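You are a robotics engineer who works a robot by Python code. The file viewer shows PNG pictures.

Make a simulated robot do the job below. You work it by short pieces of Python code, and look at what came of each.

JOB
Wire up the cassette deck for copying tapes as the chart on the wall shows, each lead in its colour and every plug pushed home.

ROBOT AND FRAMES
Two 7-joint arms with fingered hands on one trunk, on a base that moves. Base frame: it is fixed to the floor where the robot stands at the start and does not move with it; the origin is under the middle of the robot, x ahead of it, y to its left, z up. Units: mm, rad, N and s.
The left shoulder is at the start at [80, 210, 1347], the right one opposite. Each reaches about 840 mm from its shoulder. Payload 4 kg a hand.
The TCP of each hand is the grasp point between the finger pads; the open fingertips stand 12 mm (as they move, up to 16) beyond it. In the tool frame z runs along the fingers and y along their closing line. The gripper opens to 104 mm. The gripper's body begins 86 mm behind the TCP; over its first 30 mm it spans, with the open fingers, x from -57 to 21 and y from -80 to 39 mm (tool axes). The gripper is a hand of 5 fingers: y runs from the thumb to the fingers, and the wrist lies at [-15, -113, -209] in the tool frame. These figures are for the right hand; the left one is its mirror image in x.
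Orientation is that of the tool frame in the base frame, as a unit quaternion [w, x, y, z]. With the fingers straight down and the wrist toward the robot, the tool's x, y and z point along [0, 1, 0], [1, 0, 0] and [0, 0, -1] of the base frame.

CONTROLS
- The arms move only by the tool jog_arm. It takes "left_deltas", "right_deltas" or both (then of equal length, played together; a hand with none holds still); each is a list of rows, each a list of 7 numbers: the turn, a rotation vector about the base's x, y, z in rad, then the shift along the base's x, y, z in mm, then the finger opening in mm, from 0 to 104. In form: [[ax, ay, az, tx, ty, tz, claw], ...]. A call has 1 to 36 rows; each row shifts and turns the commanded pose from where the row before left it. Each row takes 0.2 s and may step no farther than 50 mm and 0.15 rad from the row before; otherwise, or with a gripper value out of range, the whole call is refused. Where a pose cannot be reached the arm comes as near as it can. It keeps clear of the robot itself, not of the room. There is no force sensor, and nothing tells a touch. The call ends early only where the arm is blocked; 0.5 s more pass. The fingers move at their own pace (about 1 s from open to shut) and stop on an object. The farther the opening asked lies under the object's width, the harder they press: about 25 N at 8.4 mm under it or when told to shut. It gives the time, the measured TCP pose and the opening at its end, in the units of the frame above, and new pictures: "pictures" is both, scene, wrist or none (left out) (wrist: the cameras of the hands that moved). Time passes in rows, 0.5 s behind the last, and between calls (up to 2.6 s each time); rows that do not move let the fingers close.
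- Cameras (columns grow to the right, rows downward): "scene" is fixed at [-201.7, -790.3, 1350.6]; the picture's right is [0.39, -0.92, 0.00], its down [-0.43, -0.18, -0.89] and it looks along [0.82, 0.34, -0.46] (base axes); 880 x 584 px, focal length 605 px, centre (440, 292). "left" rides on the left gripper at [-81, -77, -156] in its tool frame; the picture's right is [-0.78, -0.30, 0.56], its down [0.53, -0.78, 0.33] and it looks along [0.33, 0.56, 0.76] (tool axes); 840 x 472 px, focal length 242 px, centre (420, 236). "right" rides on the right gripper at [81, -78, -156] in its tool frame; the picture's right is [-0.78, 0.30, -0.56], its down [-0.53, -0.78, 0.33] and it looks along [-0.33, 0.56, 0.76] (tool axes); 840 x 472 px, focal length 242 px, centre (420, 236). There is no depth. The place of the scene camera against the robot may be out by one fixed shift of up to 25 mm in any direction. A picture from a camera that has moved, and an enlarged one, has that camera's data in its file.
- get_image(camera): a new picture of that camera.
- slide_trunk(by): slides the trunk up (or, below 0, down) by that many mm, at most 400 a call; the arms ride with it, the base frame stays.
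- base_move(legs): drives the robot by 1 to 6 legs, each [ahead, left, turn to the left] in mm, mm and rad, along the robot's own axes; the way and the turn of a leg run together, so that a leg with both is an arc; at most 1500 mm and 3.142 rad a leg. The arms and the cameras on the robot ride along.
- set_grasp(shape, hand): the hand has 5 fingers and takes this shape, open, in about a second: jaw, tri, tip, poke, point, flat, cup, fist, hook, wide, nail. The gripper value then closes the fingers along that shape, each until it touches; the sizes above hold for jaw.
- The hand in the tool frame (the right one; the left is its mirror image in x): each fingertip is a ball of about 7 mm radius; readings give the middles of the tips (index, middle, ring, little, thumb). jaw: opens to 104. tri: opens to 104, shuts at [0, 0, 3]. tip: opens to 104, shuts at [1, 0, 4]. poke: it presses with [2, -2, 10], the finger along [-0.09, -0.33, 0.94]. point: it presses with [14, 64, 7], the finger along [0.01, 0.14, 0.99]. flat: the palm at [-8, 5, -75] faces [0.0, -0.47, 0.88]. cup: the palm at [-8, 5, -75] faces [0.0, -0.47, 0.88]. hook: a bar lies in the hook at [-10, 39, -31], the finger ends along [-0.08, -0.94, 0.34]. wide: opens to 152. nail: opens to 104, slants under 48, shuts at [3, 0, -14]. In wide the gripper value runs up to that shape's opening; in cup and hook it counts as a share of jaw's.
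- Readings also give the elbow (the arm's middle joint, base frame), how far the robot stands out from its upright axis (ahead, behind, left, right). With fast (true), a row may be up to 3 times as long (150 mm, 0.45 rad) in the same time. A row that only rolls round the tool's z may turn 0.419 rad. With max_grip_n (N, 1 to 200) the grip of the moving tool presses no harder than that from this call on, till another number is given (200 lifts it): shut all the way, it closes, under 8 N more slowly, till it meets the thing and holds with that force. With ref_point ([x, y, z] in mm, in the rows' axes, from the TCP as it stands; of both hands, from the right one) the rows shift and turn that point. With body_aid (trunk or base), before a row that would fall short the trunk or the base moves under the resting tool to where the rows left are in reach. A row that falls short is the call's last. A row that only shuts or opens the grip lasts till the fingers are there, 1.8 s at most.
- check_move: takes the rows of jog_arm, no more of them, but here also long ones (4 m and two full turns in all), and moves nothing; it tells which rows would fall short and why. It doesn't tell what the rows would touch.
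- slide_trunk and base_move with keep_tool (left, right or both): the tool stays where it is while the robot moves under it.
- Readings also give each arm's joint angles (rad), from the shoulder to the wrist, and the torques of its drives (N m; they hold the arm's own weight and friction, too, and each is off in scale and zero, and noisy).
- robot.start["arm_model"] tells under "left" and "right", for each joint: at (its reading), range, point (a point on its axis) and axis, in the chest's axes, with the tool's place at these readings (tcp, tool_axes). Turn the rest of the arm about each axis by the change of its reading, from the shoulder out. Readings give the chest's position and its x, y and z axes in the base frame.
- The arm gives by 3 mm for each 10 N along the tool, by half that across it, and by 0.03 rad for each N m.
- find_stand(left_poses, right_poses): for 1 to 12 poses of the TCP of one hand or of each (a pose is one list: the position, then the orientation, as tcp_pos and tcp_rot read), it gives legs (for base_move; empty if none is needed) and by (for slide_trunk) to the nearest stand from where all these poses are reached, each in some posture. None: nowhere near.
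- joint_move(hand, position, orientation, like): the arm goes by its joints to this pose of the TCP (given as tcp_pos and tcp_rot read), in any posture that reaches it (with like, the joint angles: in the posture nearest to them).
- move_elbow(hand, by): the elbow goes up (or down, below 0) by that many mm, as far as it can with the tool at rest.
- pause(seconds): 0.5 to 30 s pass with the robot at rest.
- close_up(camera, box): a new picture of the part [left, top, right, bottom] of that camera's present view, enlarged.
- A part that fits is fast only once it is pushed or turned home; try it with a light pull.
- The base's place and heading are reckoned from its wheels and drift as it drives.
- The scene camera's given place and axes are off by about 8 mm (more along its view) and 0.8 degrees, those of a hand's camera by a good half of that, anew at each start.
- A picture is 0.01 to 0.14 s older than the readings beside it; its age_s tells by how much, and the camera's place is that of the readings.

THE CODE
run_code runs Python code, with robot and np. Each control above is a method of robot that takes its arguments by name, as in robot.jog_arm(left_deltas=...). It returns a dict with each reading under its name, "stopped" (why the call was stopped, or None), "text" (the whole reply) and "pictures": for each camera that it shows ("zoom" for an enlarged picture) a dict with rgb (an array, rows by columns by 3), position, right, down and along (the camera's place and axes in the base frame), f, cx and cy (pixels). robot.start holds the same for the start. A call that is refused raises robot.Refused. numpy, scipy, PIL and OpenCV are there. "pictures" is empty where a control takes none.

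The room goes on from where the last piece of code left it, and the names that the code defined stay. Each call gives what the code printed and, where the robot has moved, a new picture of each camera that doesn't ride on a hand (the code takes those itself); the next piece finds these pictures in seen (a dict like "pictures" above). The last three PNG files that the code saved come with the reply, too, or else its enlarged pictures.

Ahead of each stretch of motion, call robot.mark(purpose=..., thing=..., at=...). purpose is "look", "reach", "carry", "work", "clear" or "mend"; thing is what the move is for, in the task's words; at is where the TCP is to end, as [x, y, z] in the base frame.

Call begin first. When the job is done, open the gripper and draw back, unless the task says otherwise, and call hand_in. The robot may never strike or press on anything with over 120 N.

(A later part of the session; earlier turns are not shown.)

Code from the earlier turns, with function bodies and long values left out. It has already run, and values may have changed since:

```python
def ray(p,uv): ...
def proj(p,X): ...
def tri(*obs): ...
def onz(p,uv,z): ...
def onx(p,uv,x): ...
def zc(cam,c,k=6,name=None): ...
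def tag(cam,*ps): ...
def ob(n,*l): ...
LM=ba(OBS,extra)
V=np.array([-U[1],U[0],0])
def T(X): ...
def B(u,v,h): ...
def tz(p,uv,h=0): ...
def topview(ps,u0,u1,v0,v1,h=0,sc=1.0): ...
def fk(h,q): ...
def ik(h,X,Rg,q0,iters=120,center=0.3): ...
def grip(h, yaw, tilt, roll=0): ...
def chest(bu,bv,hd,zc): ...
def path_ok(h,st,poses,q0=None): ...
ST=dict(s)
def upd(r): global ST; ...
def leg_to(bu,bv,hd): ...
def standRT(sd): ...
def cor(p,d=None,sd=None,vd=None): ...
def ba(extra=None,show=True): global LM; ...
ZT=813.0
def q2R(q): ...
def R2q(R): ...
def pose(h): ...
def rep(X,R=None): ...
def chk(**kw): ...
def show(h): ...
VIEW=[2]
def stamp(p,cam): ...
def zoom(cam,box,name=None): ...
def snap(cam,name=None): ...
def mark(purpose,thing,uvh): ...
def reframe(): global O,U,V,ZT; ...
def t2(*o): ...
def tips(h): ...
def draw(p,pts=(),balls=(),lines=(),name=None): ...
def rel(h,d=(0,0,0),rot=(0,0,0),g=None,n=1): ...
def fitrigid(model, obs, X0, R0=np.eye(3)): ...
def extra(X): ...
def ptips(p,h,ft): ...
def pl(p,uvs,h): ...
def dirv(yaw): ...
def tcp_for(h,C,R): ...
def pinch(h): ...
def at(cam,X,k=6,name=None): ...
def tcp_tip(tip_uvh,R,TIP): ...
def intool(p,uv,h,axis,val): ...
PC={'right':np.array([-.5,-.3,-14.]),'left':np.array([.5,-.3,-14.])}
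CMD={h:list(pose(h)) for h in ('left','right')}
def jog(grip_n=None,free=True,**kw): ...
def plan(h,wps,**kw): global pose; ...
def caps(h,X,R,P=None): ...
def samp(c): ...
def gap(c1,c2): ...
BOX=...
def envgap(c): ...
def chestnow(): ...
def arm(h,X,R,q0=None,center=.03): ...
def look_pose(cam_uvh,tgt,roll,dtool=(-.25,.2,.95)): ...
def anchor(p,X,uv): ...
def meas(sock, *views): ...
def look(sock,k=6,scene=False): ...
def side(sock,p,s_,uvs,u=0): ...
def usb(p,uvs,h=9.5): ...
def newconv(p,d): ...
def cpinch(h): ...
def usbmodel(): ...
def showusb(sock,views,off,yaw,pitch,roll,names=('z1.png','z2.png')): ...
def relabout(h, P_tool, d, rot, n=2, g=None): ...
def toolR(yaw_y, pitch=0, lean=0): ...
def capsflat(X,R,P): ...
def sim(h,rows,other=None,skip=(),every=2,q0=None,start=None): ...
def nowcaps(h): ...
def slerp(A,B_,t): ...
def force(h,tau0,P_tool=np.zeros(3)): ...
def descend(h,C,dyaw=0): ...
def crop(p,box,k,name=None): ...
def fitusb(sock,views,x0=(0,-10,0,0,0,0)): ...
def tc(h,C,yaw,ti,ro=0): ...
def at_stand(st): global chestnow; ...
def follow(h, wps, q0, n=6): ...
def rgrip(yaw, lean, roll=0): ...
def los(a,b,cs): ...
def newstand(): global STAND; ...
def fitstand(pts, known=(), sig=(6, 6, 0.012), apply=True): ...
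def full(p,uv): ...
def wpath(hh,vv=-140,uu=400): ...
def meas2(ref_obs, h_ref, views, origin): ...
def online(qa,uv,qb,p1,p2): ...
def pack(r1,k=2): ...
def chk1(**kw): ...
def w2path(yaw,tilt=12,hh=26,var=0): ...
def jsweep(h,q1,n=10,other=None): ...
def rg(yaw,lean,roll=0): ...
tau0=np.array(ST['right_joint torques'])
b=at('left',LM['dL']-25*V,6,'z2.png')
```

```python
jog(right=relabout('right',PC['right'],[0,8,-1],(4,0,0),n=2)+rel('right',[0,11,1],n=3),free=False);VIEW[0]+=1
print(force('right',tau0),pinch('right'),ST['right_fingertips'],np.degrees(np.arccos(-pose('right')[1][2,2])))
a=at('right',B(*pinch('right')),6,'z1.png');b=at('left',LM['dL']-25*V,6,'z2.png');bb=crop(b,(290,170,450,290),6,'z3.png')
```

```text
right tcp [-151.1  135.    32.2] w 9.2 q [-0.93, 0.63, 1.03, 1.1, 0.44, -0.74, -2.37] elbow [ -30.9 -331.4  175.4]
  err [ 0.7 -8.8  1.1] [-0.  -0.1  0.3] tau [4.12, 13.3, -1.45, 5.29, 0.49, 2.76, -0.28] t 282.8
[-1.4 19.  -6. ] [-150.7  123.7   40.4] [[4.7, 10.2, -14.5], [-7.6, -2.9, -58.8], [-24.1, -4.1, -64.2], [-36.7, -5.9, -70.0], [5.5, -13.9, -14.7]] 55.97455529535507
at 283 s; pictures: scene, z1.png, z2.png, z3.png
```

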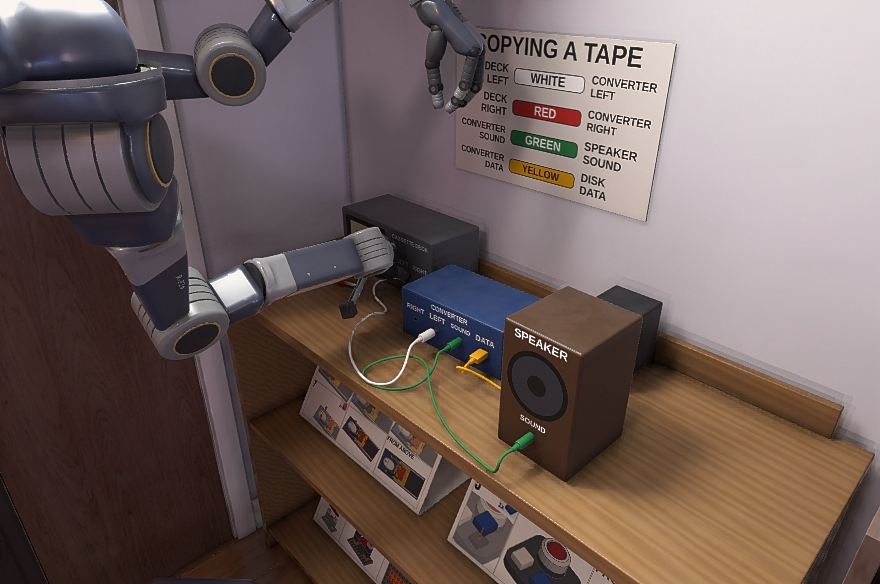

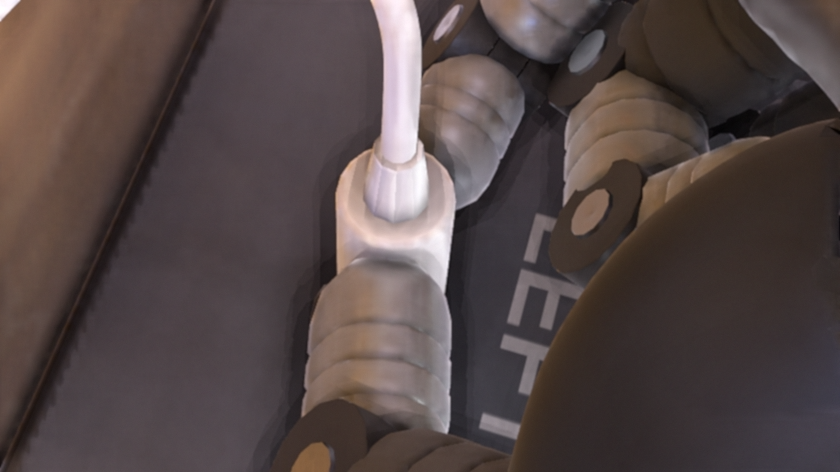

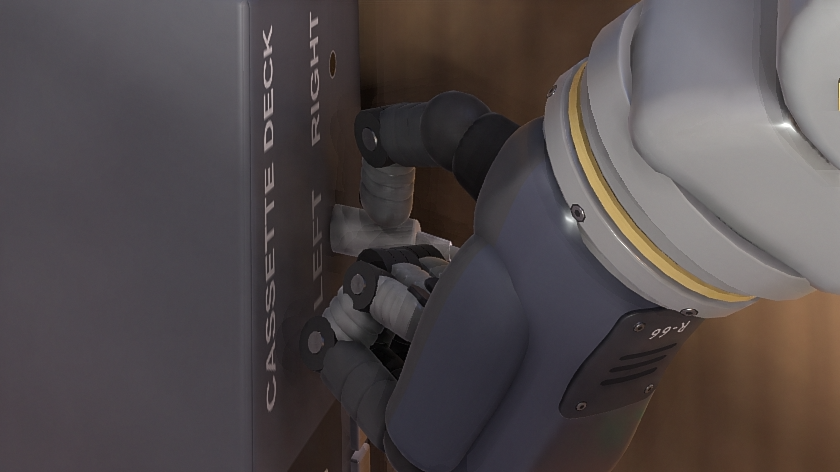

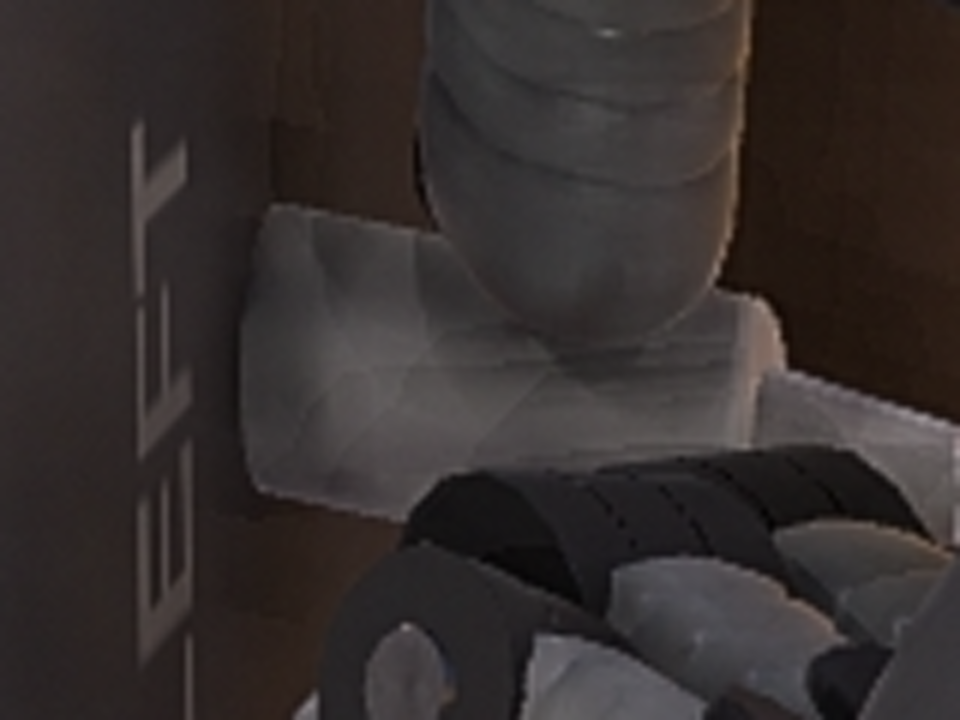

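```python
jog(right=rel('right',[.5,5,2],n=1),free=False);VIEW[0]+=1
print(force('right',tau0),pinch('right'),ST['right_fingertips'])
b=at('left',LM['dL']-25*V,6,'z2.png');bb=crop(b,(290,170,450,290),6,'z3.png')
```

```text
right tcp [-152.2  140.7   33.7] w 9.2 q [-0.92, 0.64, 1.02, 1.08, 0.44, -0.75, -2.37] elbow [ -31.  -330.2  175.8]
  err [-0.9 -8.2  0.6] [ 0.  -0.3  0.4] tau [4.43, 14.98, -1.87, 5.84, 0.68, 2.9, -0.42] t 283.5
[-2.3 20.7 -4.7] [-151.8  129.3   41.9] [[4.7, 10.2, -14.5], [-7.6, -2.9, -58.8], [-24.1, -4.1, -64.2], [-36.7, -5.9, -70.0], [5.5, -13.9, -14.7]]
at 283 s; pictures: scene, z2.png, z3.png
```

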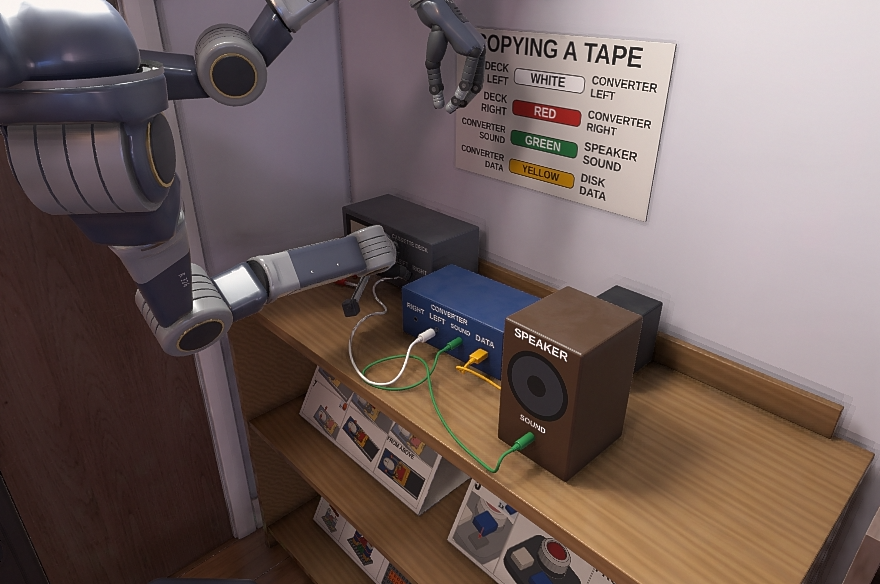

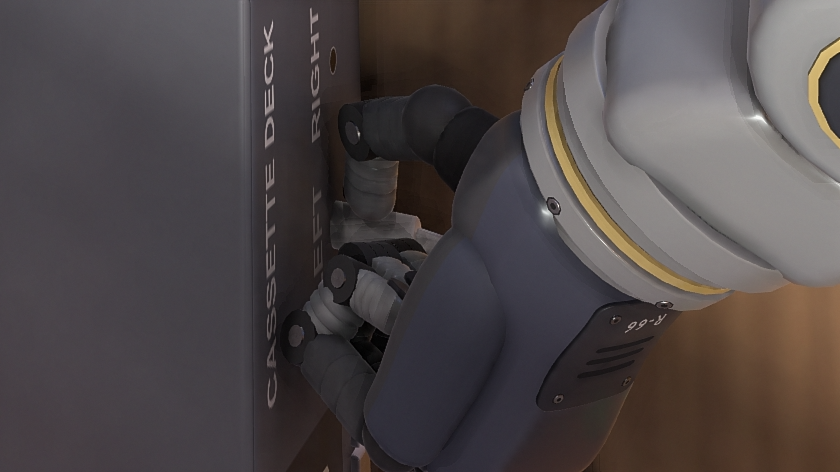

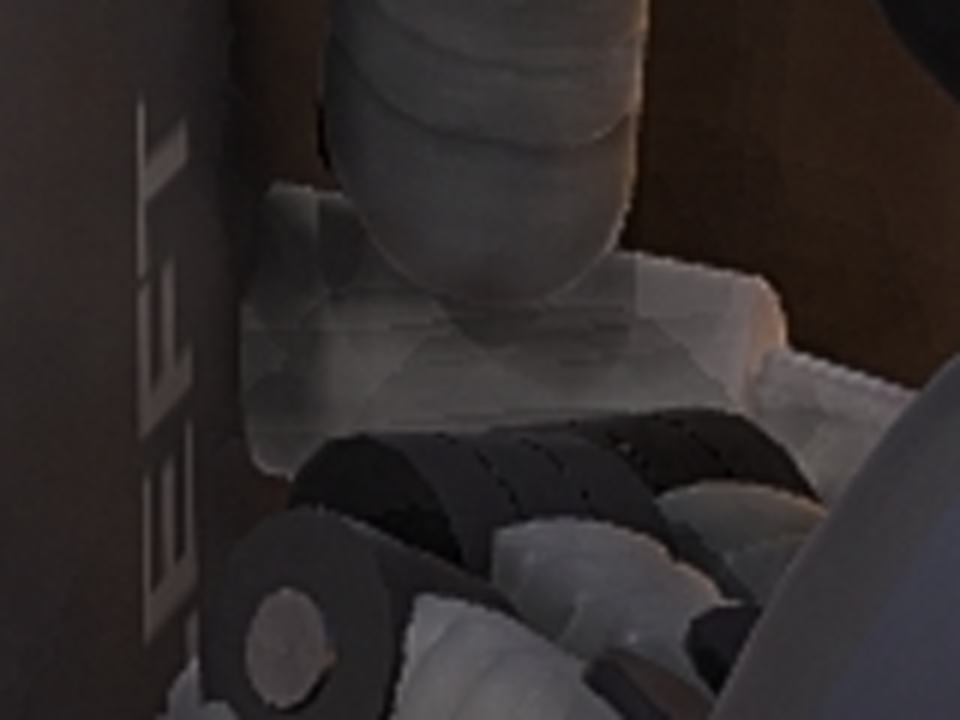

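```python
mark('clear','white lead',(-150,105,75))
jog(right=rel('right',[0,-9,-1],n=1,g=0)+rel('right',g=23),free=False)
CMD['right']=list(pose('right'))
BOX['conv']=(-34,192,27,160,0,88)
Rc_=rg(3.6,52,22)
r1=plan('right',[(tcp_for('right',(-150,112,78),rg(0,50)),rg(0,50),None,.6),(tcp_for('right',(-95,-10,125),rg(0,48,8)),rg(0,48,8),None),(tcp_for('right',(58,-62,95),Rc_),Rc_,None)])
sim('right',r1,[nowcaps('left')])
fr=follow('right',[(tcp_for('right',(58,-62,95),Rc_),Rc_),(tcp_for('right',(61,-10,39),Rc_),Rc_)],ST['right_joint angles'],n=2)
for yy,pp,ln in ((75,15,15),(80,15,15),(85,20,15),(80,10,20),(70,10,10),(90,20,20)):
    R=toolR(yy,pp,ln);l1=plan('left',[((50,170,200),R,None),((62,178,110),R,None),((62,178,66),R,None,.5)])
    print((yy,pp,ln),end=' ');chk1(left=l1);sim('left',l1,[o[2] for o in fr])
b=at('left',LM['dL']-25*V,6,'z2.png')
```

```text
right tcp [-149.1  141.1   32.6] w 24.2 q [-0.93, 0.63, 1.02, 1.1, 0.45, -0.74, -2.36] elbow [ -30.  -333.8  173.6]
  err [2.2 1.3 0.5] [ 0.  -0.1  0. ] tau [-0.46, 11.72, -2.22, 4.67, 0.77, 0.35, 0.08] t 285.2
gaps {'table': 31, 'deck': -36, 'conv': 25} other 127 margin 0.48 q [-1.27, -0.36, 1.08, 2.09, 0.55, -1.1, -1.79] elbow [ 220.  -464.3  146.5]
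(75, 15, 15) every row is in reach
gaps {'table': 51, 'deck': 27, 'conv': -16, 'wall': 58} other 67 margin 0.25 q [-0.4, 1.1, -0.05, 0.29, 0.85, -0.73, -1.39] elbow [-205.6 -175.7  269.9]
(80, 15, 15) every row is in reach
gaps {'table': 51, 'deck': 26, 'conv': -15, 'wall': 58} other 76 margin 0.07 q [-0.39, 1.2, 0.01, 0.1, 0.92, -0.76, -1.59] elbow [-201.9 -162.4  295.8]
(85, 20, 15) left hand would fall short: row 11 (row 11: joint 4 at its end (1 is at the shoulder); short by 7.0 mm and 0.0 rad; the last pose is in reach with the trunk moved by -50.0 mm; with body_aid the robot looks for a place from which the rows are in reach)
gaps {'table': 51, 'deck': 16, 'conv': -15, 'wall': 58} other 85 margin -1 q [-0.35, 1.23, 0.1, 0.05, 1.02, -0.83, -1.81] elbow [-207.4 -147.1  326.3]
(80, 10, 20) every row is in reach
gaps {'table': 51, 'deck': 37, 'conv': -16, 'wall': 59} other 64 margin 0.25 q [-0.41, 1.12, -0.11, 0.28, 0.79, -0.74, -1.41] elbow [-201.9 -173.7  275.6]
(70, 10, 10) every row is in reach
gaps {'table': 49, 'deck': 41, 'conv': -16, 'wall': 55} other 79 margin 0.06 q [-0.42, 1.23, -0.06, 0.09, 0.76, -0.72, -1.23] elbow [-193.1 -161.9  304.7]
(90, 20, 20) left hand would fall short: row 11 (row 11: joint 4 at its end (1 is at the shoulder); short by 5.0 mm and 0.0 rad; the last pose is in reach with the trunk moved by -50.0 mm; with body_aid the robot looks for a place from which the rows are in reach)
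gaps {'table': 52, 'deck': 13, 'conv': -14} other 84 margin -1 q [-0.34, 1.25, 0.12, 0.05, 1.08, -0.82, -2.0] elbow [-209.7 -152.4  311. ]
at 285 s; pictures: scene, z2.png
```

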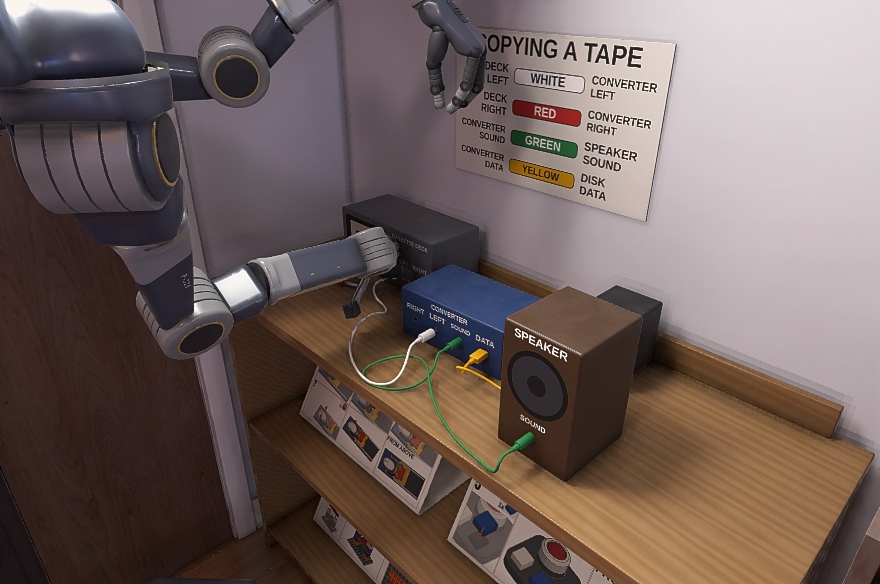

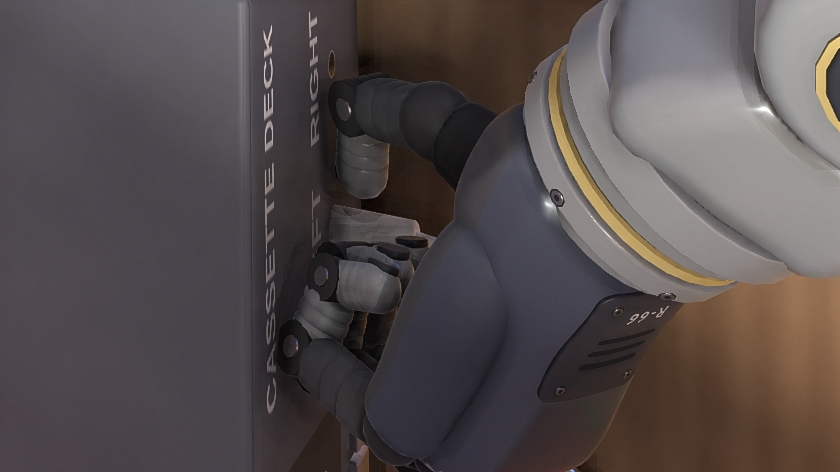

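```python
RLb=toolR(74,15,16)
l1=plan('left',[((45,150,260),None,None),((70,184,150),RLb,None),((72,185,112),RLb,None,.6)],n=len(r1))
print(len(r1),len(l1));chk1(right=r1,left=l1);chk1(left=l1+rel('left',[0,0,-46]))
mark('reach','converter',(72,185,66))
jog(right=r1,left=l1);VIEW[0]+=1
l=snap('left','l.png');zr=at('right',LM['cL']-20*V,3,'z1.png');zs=zoom('scene',[390,200,560,313],'z2.png')
```

```text
11 11
left hand would fall short: row 4 (row 4: joint 4 at its end (1 is at the shoulder); short by 34.0 mm and 0.0 rad; another posture of the arm reaches the last pose; with body_aid the robot looks for a place from which the rows are in reach)
left hand would fall short: row 4 (row 4: joint 4 at its end (1 is at the shoulder); short by 34.0 mm and 0.0 rad; another posture of the arm reaches the last pose; with body_aid the robot looks for a place from which the rows are in reach)
right tcp [-127.8   74.    96.1] w 24.2 q [-1.14, 0.57, 1.08, 1.54, 0.17, -1.08, -1.99] elbow [ -33.  -370.   164.1]
left tcp [ 39.3 135.4 289.9] w 2.2 q [-0.48, 1.7, -0.23, 0.06, 0.47, -1.37, -0.58] elbow [-176.9 -154.   443.9]
  err [-188.2  125.1    9.5] [-3.2 18.2 -4.2] tau [-0.04, 9.91, -2.47, 4.18, 0.76, 0.65, 0.02] t 287.1
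  err [-32.7 -49.6 177.9] [-24.8  17.9  12.2] tau [0.37, 17.34, 0.49, 5.5, 0.28, 0.39, 0.13] t 287.1
at 287 s; pictures: scene, l.png, z1.png, z2.png
```

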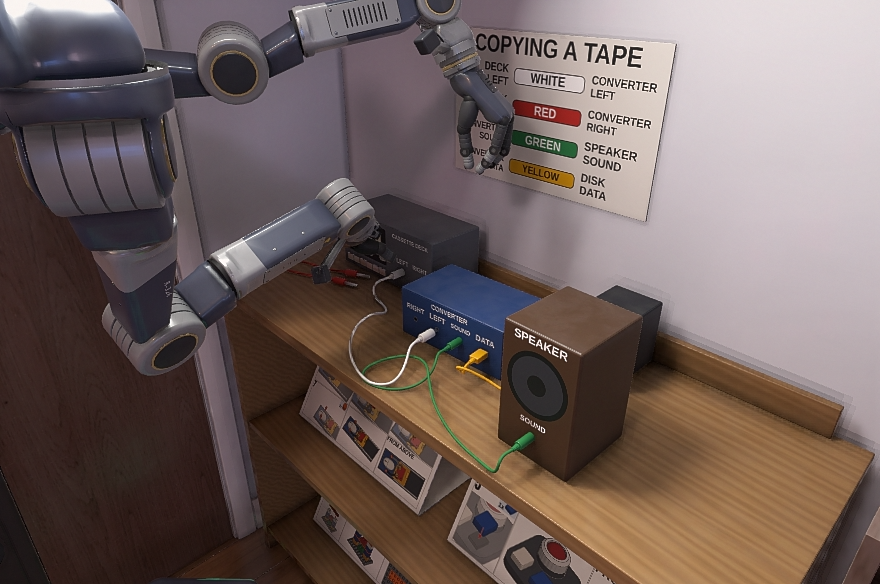

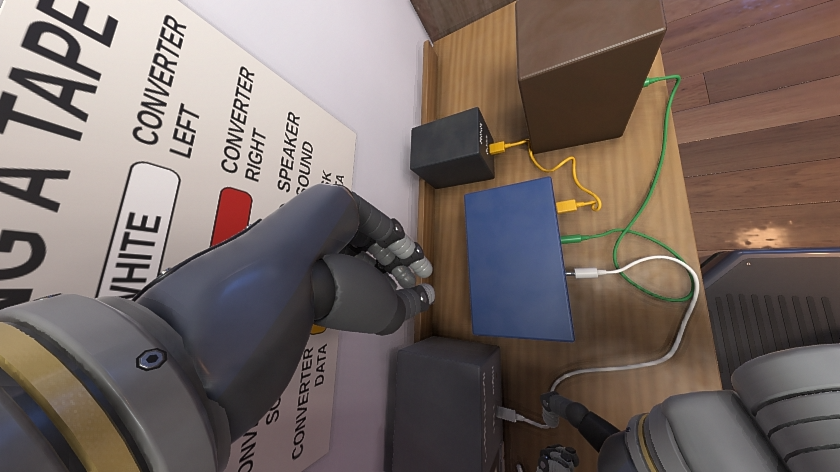

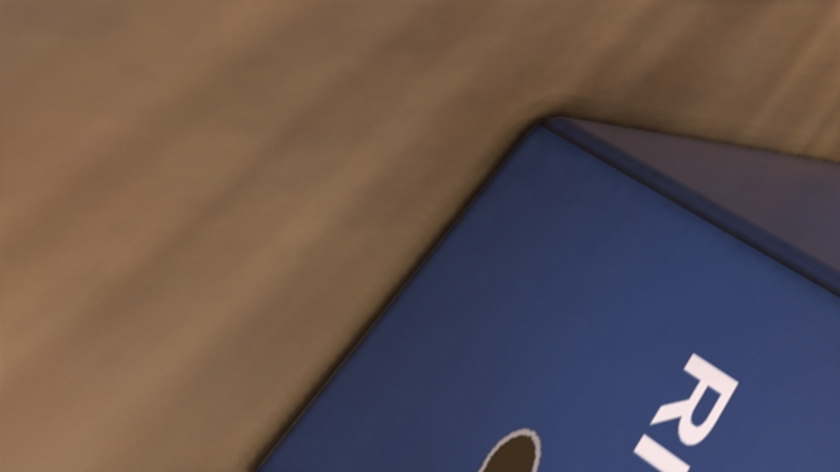

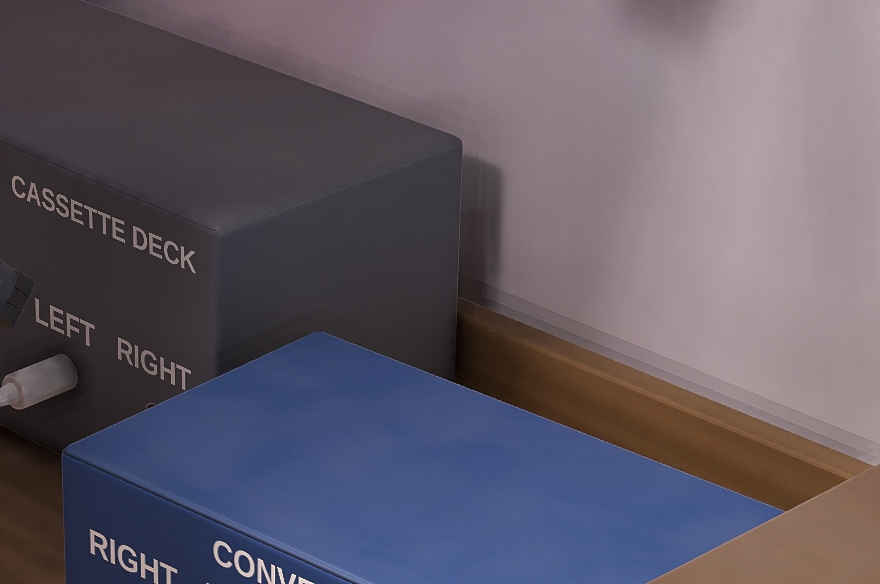

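```python
def ok(**kw):
    t=robot.check_move(**{h+'_deltas':x for h,x in kw.items()})['text'];g=t.startswith('every')
    if not g: print(t[:400])
    return g
for h in CMD: CMD[h]=list(pose(h))
r1=plan('right',[(tcp_for('right',(-90,-10,125),rg(0,48,8)),rg(0,48,8),None),(tcp_for('right',(58,-62,95),Rc_),Rc_,None)],n=8)
l1=plan('left',[((55,150,210),toolR(68,6,10),None),((70,182,140),RLb,None),((72,185,112),RLb,None,.6)],n=len(r1))
if len(l1)!=len(r1): r1=plan('right',[(tcp_for('right',(-90,-10,125),rg(0,48,8)),rg(0,48,8),None),(tcp_for('right',(58,-62,95),Rc_),Rc_,None)],n=len(l1))
print(len(r1),len(l1))
if ok(right=r1,left=l1) and ok(left=l1+rel('left',[0,0,-46])):
    jog(right=r1,left=l1);VIEW[0]+=1
    l=snap('left','l.png');zr=at('right',LM['cL']-20*V,3,'z1.png');zs=zoom('scene',[390,200,560,313],'z2.png')
```

```text
8 8
right tcp [ 61.8 -51.9  88.4] w 24.2 q [-1.39, -0.44, 1.13, 2.1, 0.56, -1.06, -1.69] elbow [ 246.5 -458.3  158.4]
left tcp [ 76.2 183.9 112.9] w 2.2 q [-0.41, 1.11, -0.1, 0.44, 0.75, -0.79, -1.19] elbow [-205.9 -184.1  271.4]
  err [ 1.3 -0.8  1.8] [-0.5  0.3 -0. ] tau [-0.26, -1.34, 1.91, 4.59, 0.19, 0.85, 0.06] t 290.0
  err [ 4.2 -1.1  0.9] [ 0.3 -0.4  0.1] tau [0.7, 16.66, 1.44, 6.06, 0.72, 0.69, 0.04] t 290.0
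at 290 s; pictures: scene, l.png, z1.png, z2.png
```

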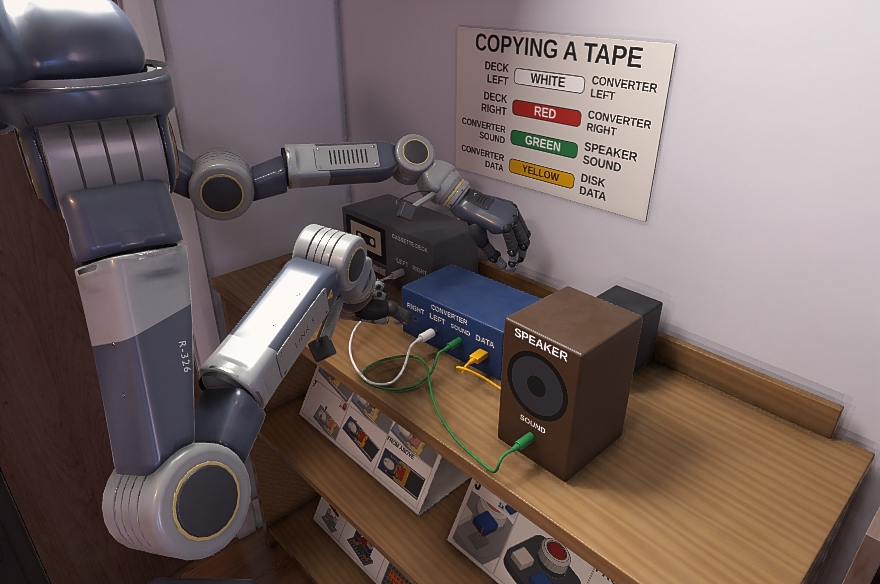

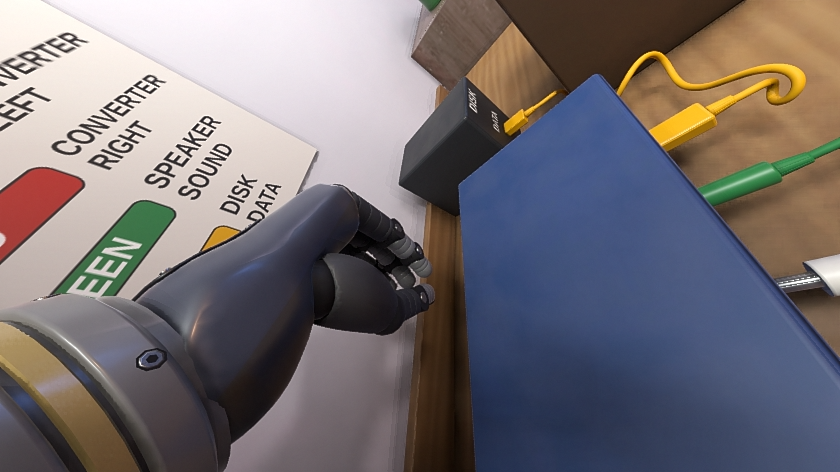

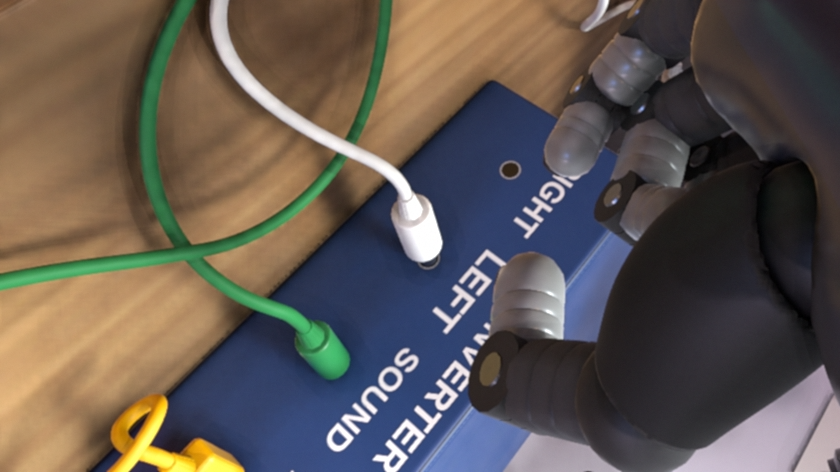

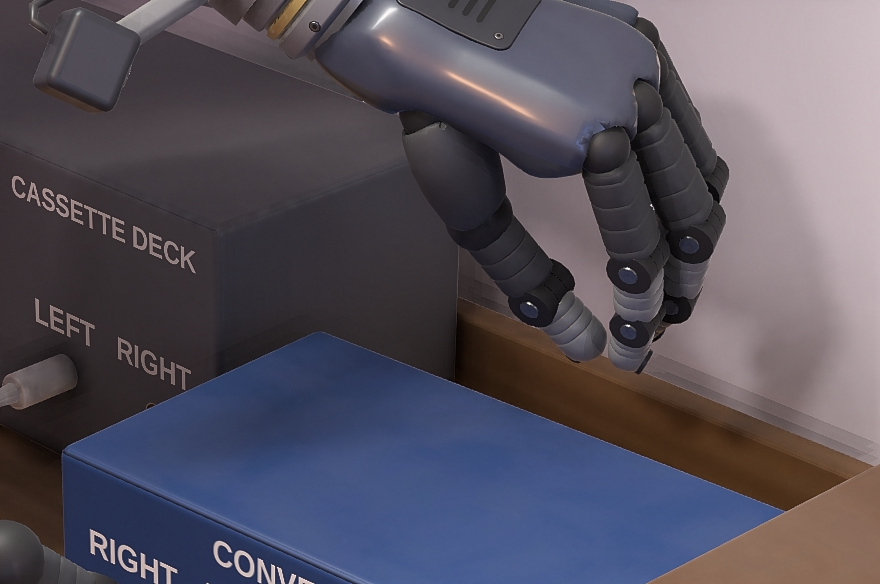

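```python
print([tz(l,uv,87) for uv in [(460,186),(467,320),(474,460),(598,73)]])
RLb=toolR(74,19,19)
print(T(chestnow()[0]),ok(left=plan('left',[((103,186,114),RLb,None)])))
upd(robot.slide_trunk(by=-42))
for h in CMD: CMD[h]=list(pose(h))
VIEW[0]+=1;show('left');show('right');print(pinch('right'))
l=snap('left','l.png');zs=zoom('scene',[390,220,560,333],'z2.png')
```

```text
[array([172.5, 164.8,  87. ]), array([ 44.7, 159. ,  87. ]), array([-25.6, 155.9,  87. ]), array([181.3,  41.8,  87. ])]
[ -91.9 -491.5  423.3] True
left tcp [ 75.1 184.2  73.5] w 2.2 q [-0.4, 1.11, -0.12, 0.44, 0.76, -0.79, -1.18] elbow [-204.3 -180.9  232.7]
right tcp [ 61.6 -50.7  46.3] w 24.2 q [-1.38, -0.44, 1.13, 2.1, 0.56, -1.07, -1.7] elbow [ 245.9 -458.8  113.4]
[ 59.2 -61.5  54.8]
at 291 s; pictures: scene, l.png, z2.png
```

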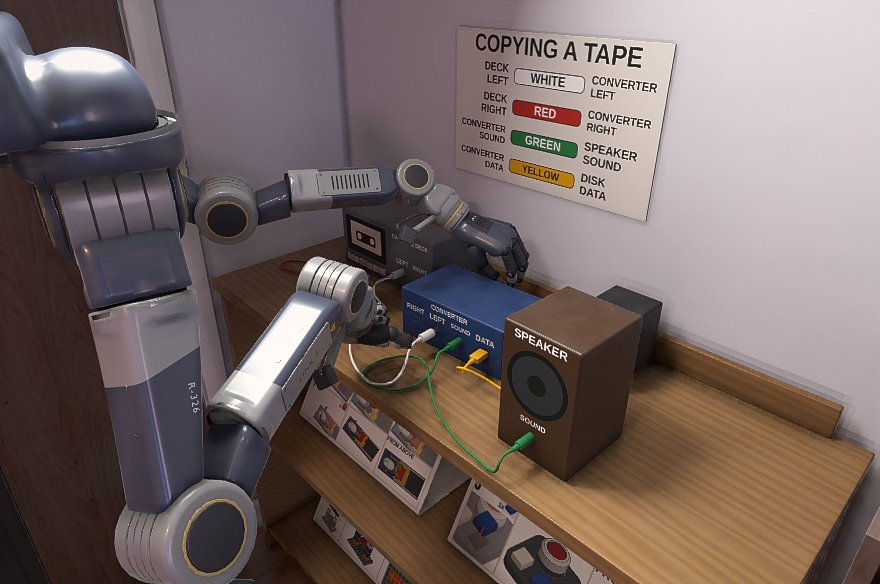

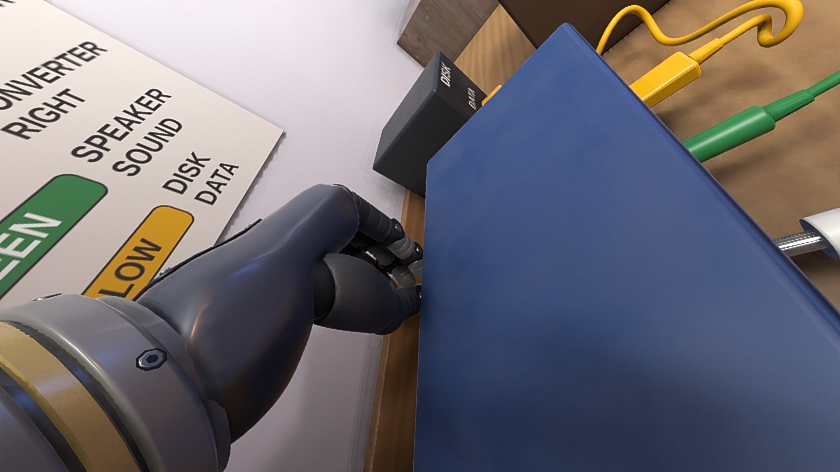

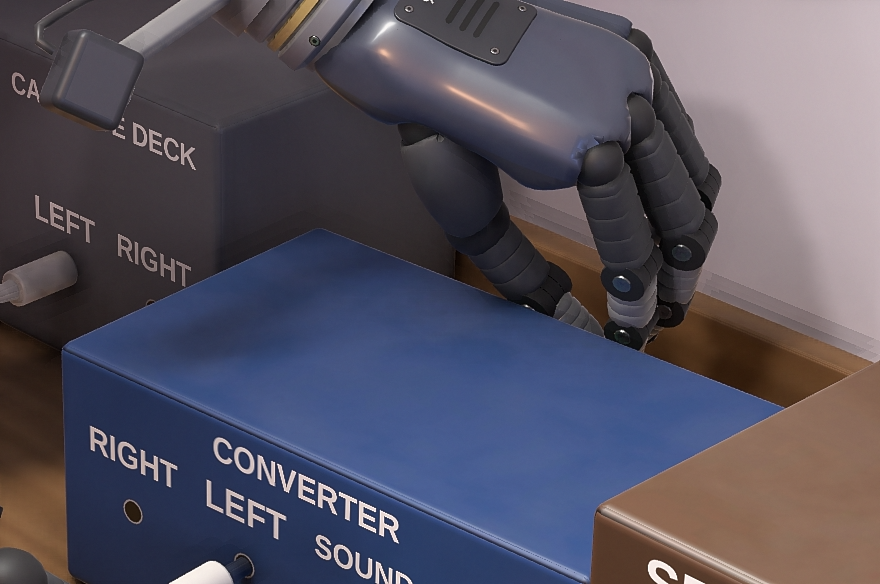

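```python
tauL=np.array(ST['left_joint torques'])
RLb=toolR(75,17,17)
l1=plan('left',[((96,184,70),RLb,None,.5),((98,170,70),RLb,None,.3),((98,150,70),RLb,None,.3)]);print(len(l1))
mark('mend','converter',(98,150,70))
if ok(left=l1):
    jog(left=l1,free=False);VIEW[0]+=1
    print(force('left',tauL),ST['left_fingertips'])
    l=snap('left','l.png');zs=zoom('scene',[370,240,560,366],'z2.png');zr=at('right',LM['cL']-45*V,3,'z1.png')
```

```text
6
left tcp [ 95.1 156.4  72.5] w 1.7 q [-0.44, 1.0, -0.13, 0.62, 0.73, -0.8, -1.11] elbow [-205.9 -201.2  201.4]
  err [-2.9  6.4  2.5] [ 0.2 -0.1 -0.2] tau [-6.42, 8.3, -1.17, 2.46, 1.41, -2.56, 0.67] t 292.9
[  3.4 -10.8  -5.5] [[-5.8, 7.8, 4.0], [11.5, 8.2, 4.2], [27.0, 9.7, -0.2], [43.4, 11.5, -12.2], [1.1, -7.9, 3.8]]
at 293 s; pictures: scene, l.png, z2.png, z1.png
```

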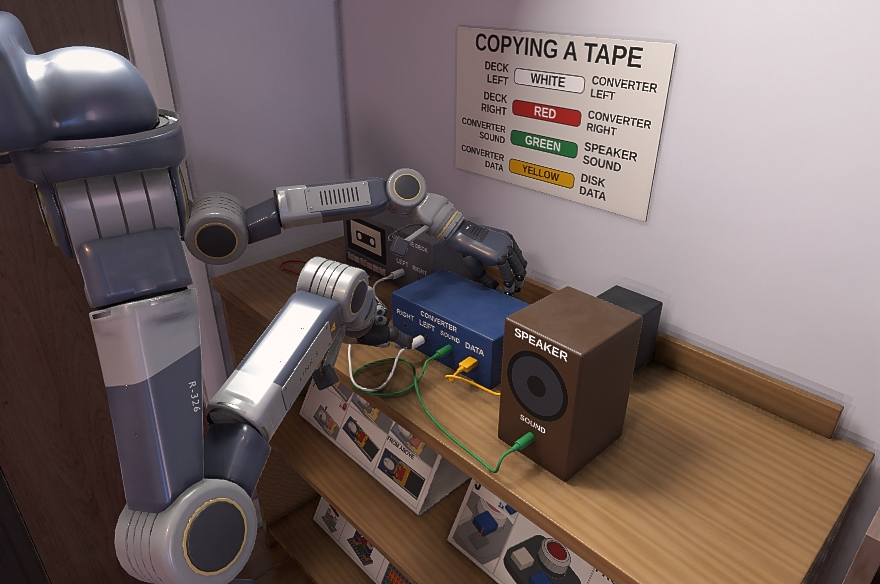

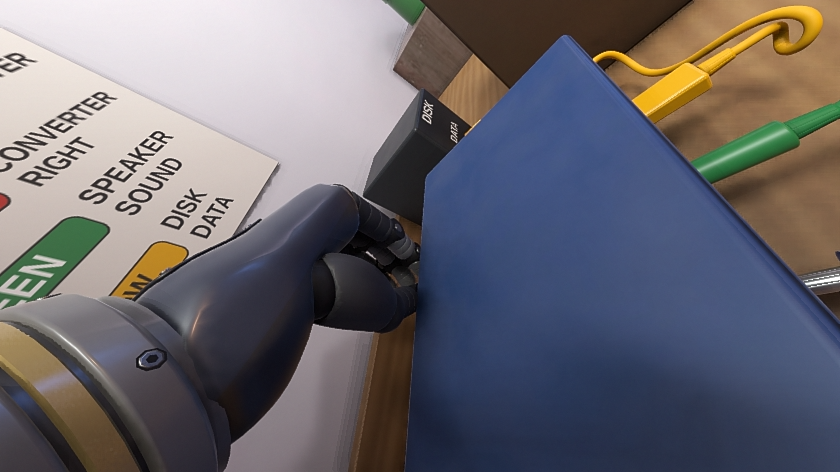

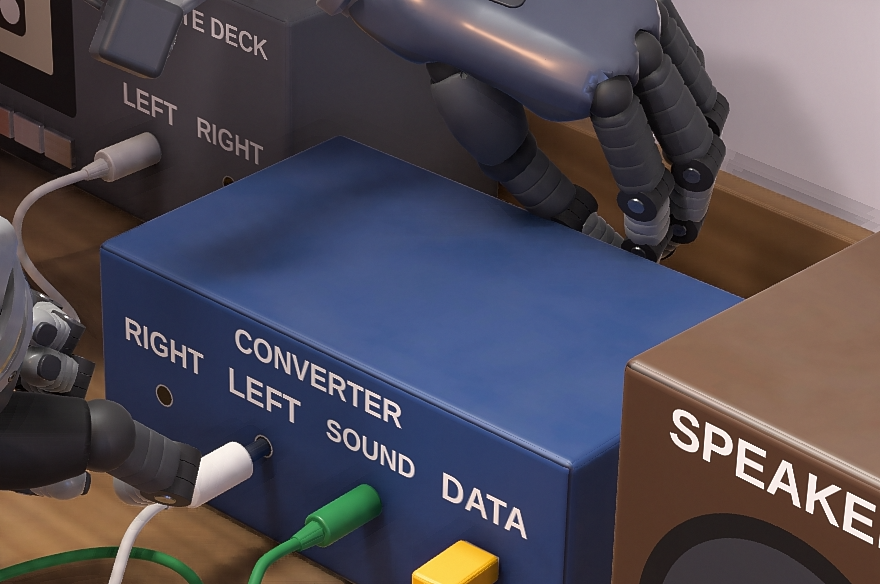

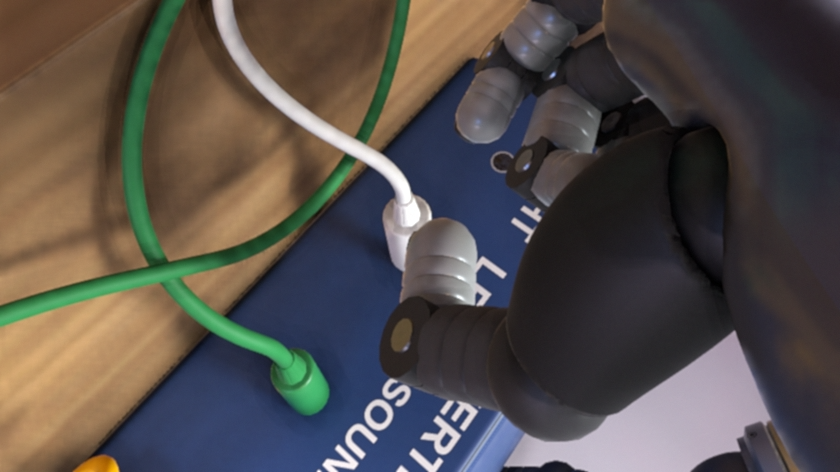

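```python
for k,uv in {'cR':(164,395),'cL':(264,447),'cS':(365,502)}.items(): LM[k]=onz(cor(zs),uv,ZT+39.3);print(k,T(LM[k]))
c1,c2,c3=[tz(zs,uv,86.5) for uv in [(100,247),(571,467),(339,136)]];yc=np.degrees(np.arctan2(*(c2-c1)[1::-1]));print(c1,c2,c3,'yaw',yc,'centre',(c2+c3)/2)
n_=dirv(yc)
print('relief end',t2((zs,(160,503)),(zr,(405,198))),'green relief end',t2((zs,(296,543)),(zr,(288,361))),'cR',t2((zs,(164,395)),(zr,(503,162))))
print('gap',(tz(zs,(236,461),39.3)-T(LM['cL']))@n_)
# plug axis in the right hand's own frame: anchor on cR
qa,s_=anchor(zr,LM['cR'],(503,162));print(s_,T(cor(zr)['position']))
o_,d_=ray(cor(zr),(503,162));Xh=o_+d_*((LM['cR']-o_)@d_);print('hand-frame shift',T(Xh)-T(LM['cR']))
```

```text
cR [12.   0.9 39.3]
cL [62.6  2.9 39.3]
cS [111.7   3.8  39.3]
[-21.6   0.9  86.5] [193.1  13.   86.5] [-29.3 128.2  86.5] yaw 3.204884733816444 centre [81.9 70.6 86.5]
relief end (array([ 65.2, -47.1,  39.3]), [0.3, 0.3]) green relief end (array([113.6, -30.1,  39.3]), [0.0, 0.0]) cR (array([12.2,  1.1, 38.8]), [0.5, 0.5])
gap -13.236410637390447
1.0 [ 137.  -222.1  106.8]
hand-frame shift [ 0.6  0.1 -0.8]
at 293 s; pictures: none, as the robot has not moved
```

```python
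PC['right']=np.array([-.5,-3.8,-14.])
BOX['conv']=(-29,193,1,135,0,88)
Rc_=rg(yc,55,22);Cp=T(LM['cL'])-30.5*n_+[.3,0,-.3]
r1=plan('right',[(tcp_for('right',Cp+[0,-6,8],Rc_),Rc_,None,.5),(tcp_for('right',Cp,Rc_),Rc_,None,.3)]);print(len(r1))
mark('reach','white lead',tcp_for('right',Cp,Rc_))
if ok(right=r1+rel('right',n_*25)):
    jog(right=r1,free=False);VIEW[0]+=1;print(pinch('right'),Cp)
    a=at('right',B(*pinch('right')),5,'z1.png');c=at('scene',LM['cL']-25*V,6,'z3.png');l=snap('left','l.png')
```

```text
4
right tcp [ 61.8 -16.9  30.5] w 24.2 q [-1.46, -0.39, 1.22, 1.97, 0.58, -0.96, -1.8] elbow [ 234.6 -444.8  105.9]
  err [-1.8 -0.6  0.7] [ 0.2 -0.1 -0.2] tau [-0.51, -1.35, 2.13, 4.81, 0.23, 0.84, 0.05] t 294.9
[ 62.7 -28.1  39.7] [ 64.6 -27.5  39. ]
at 295 s; pictures: scene, z1.png, z3.png, l.png
```

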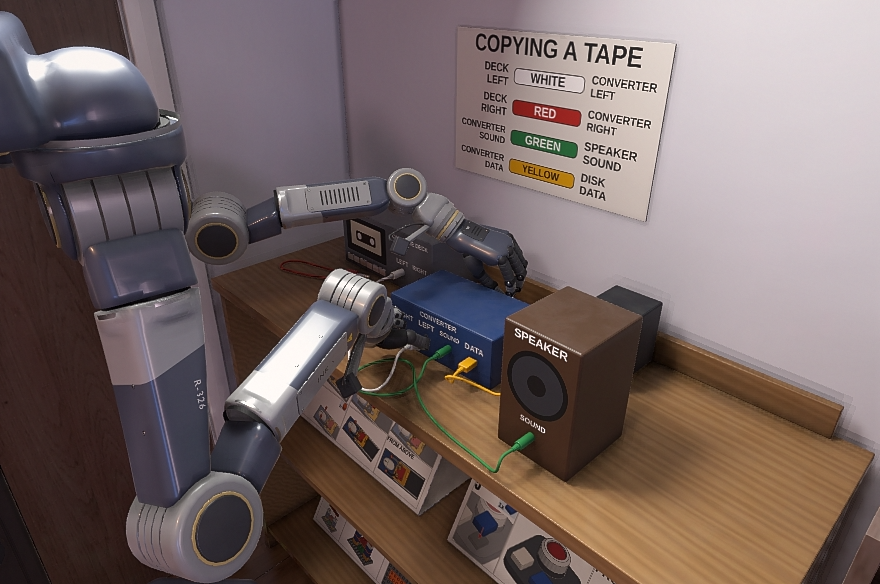

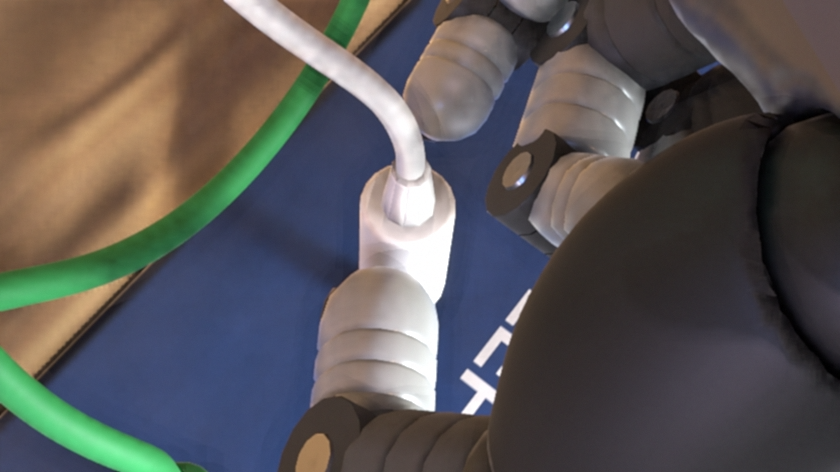

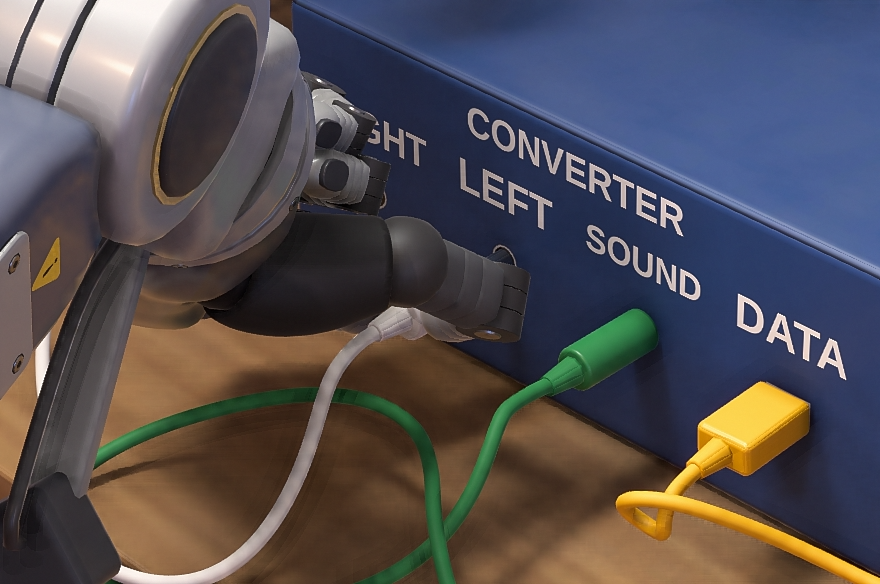

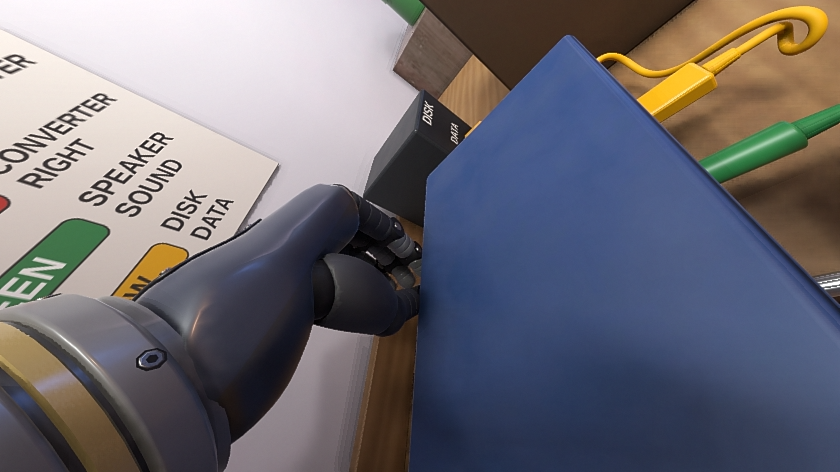

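```python
tau0=np.array(ST['right_joint torques'])
jog(right=rel('right',[1,0,.2],g=0)+rel('right',g=0),grip_n=10,free=False);print(force('right',tau0),pinch('right'),ST['right_fingertips'])
mark('work','white lead',T(CMD['right'][0])+n_*15)
jog(right=rel('right',n_*17+[0,0,1],n=4),grip_n=25,free=False);VIEW[0]+=1
print(force('right',tau0),pinch('right'),ST['right_fingertips'],'L',force('left',tauL))
a=at('right',B(*pinch('right')),5,'z1.png');c=at('scene',LM['cL']-25*V,6,'z3.png');l=snap('left','l.png')
```

```text
right tcp [ 63.3 -17.2  30.2] w 12.6 q [-1.46, -0.4, 1.22, 1.97, 0.58, -0.96, -1.81] elbow [ 236.9 -450.5  110.7]
  err [-1.3 -0.8  0.2] [ 0.1 -0.1 -0.1] tau [-0.02, -1.61, 1.82, 4.99, 0.09, 0.88, 0.1] t 295.8
[ 0.5 -0.6  0.5] [ 64.3 -28.3  39.4] [[3.1, 11.9, -14.0], [-7.1, -4.1, -46.2], [-24.3, -6.5, -55.6], [-36.1, -8.0, -62.6], [3.1, -14.0, -15.0]]
right tcp [62.3 -3.7 31.9] w 10.7 q [-1.58, -0.35, 1.36, 1.93, 0.59, -1.0, -1.84] elbow [ 223.5 -434.5   99.4]
  err [-1.3 -4.3  0.9] [-0.1 -0.1 -0.3] tau [-0.45, -0.74, 2.72, 4.93, -0.07, 2.2, -0.16] t 297.1
[-1.6  8.5 -0.5] [ 63.2 -14.8  41.1] [[4.3, 12.0, -12.7], [-8.7, -4.7, -57.9], [-24.8, -5.6, -63.9], [-35.3, -7.4, -68.3], [3.4, -14.3, -16.3]] L [  2.1 -11.2  -5.4]
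at 297 s; pictures: scene, z1.png, z3.png, l.png
```

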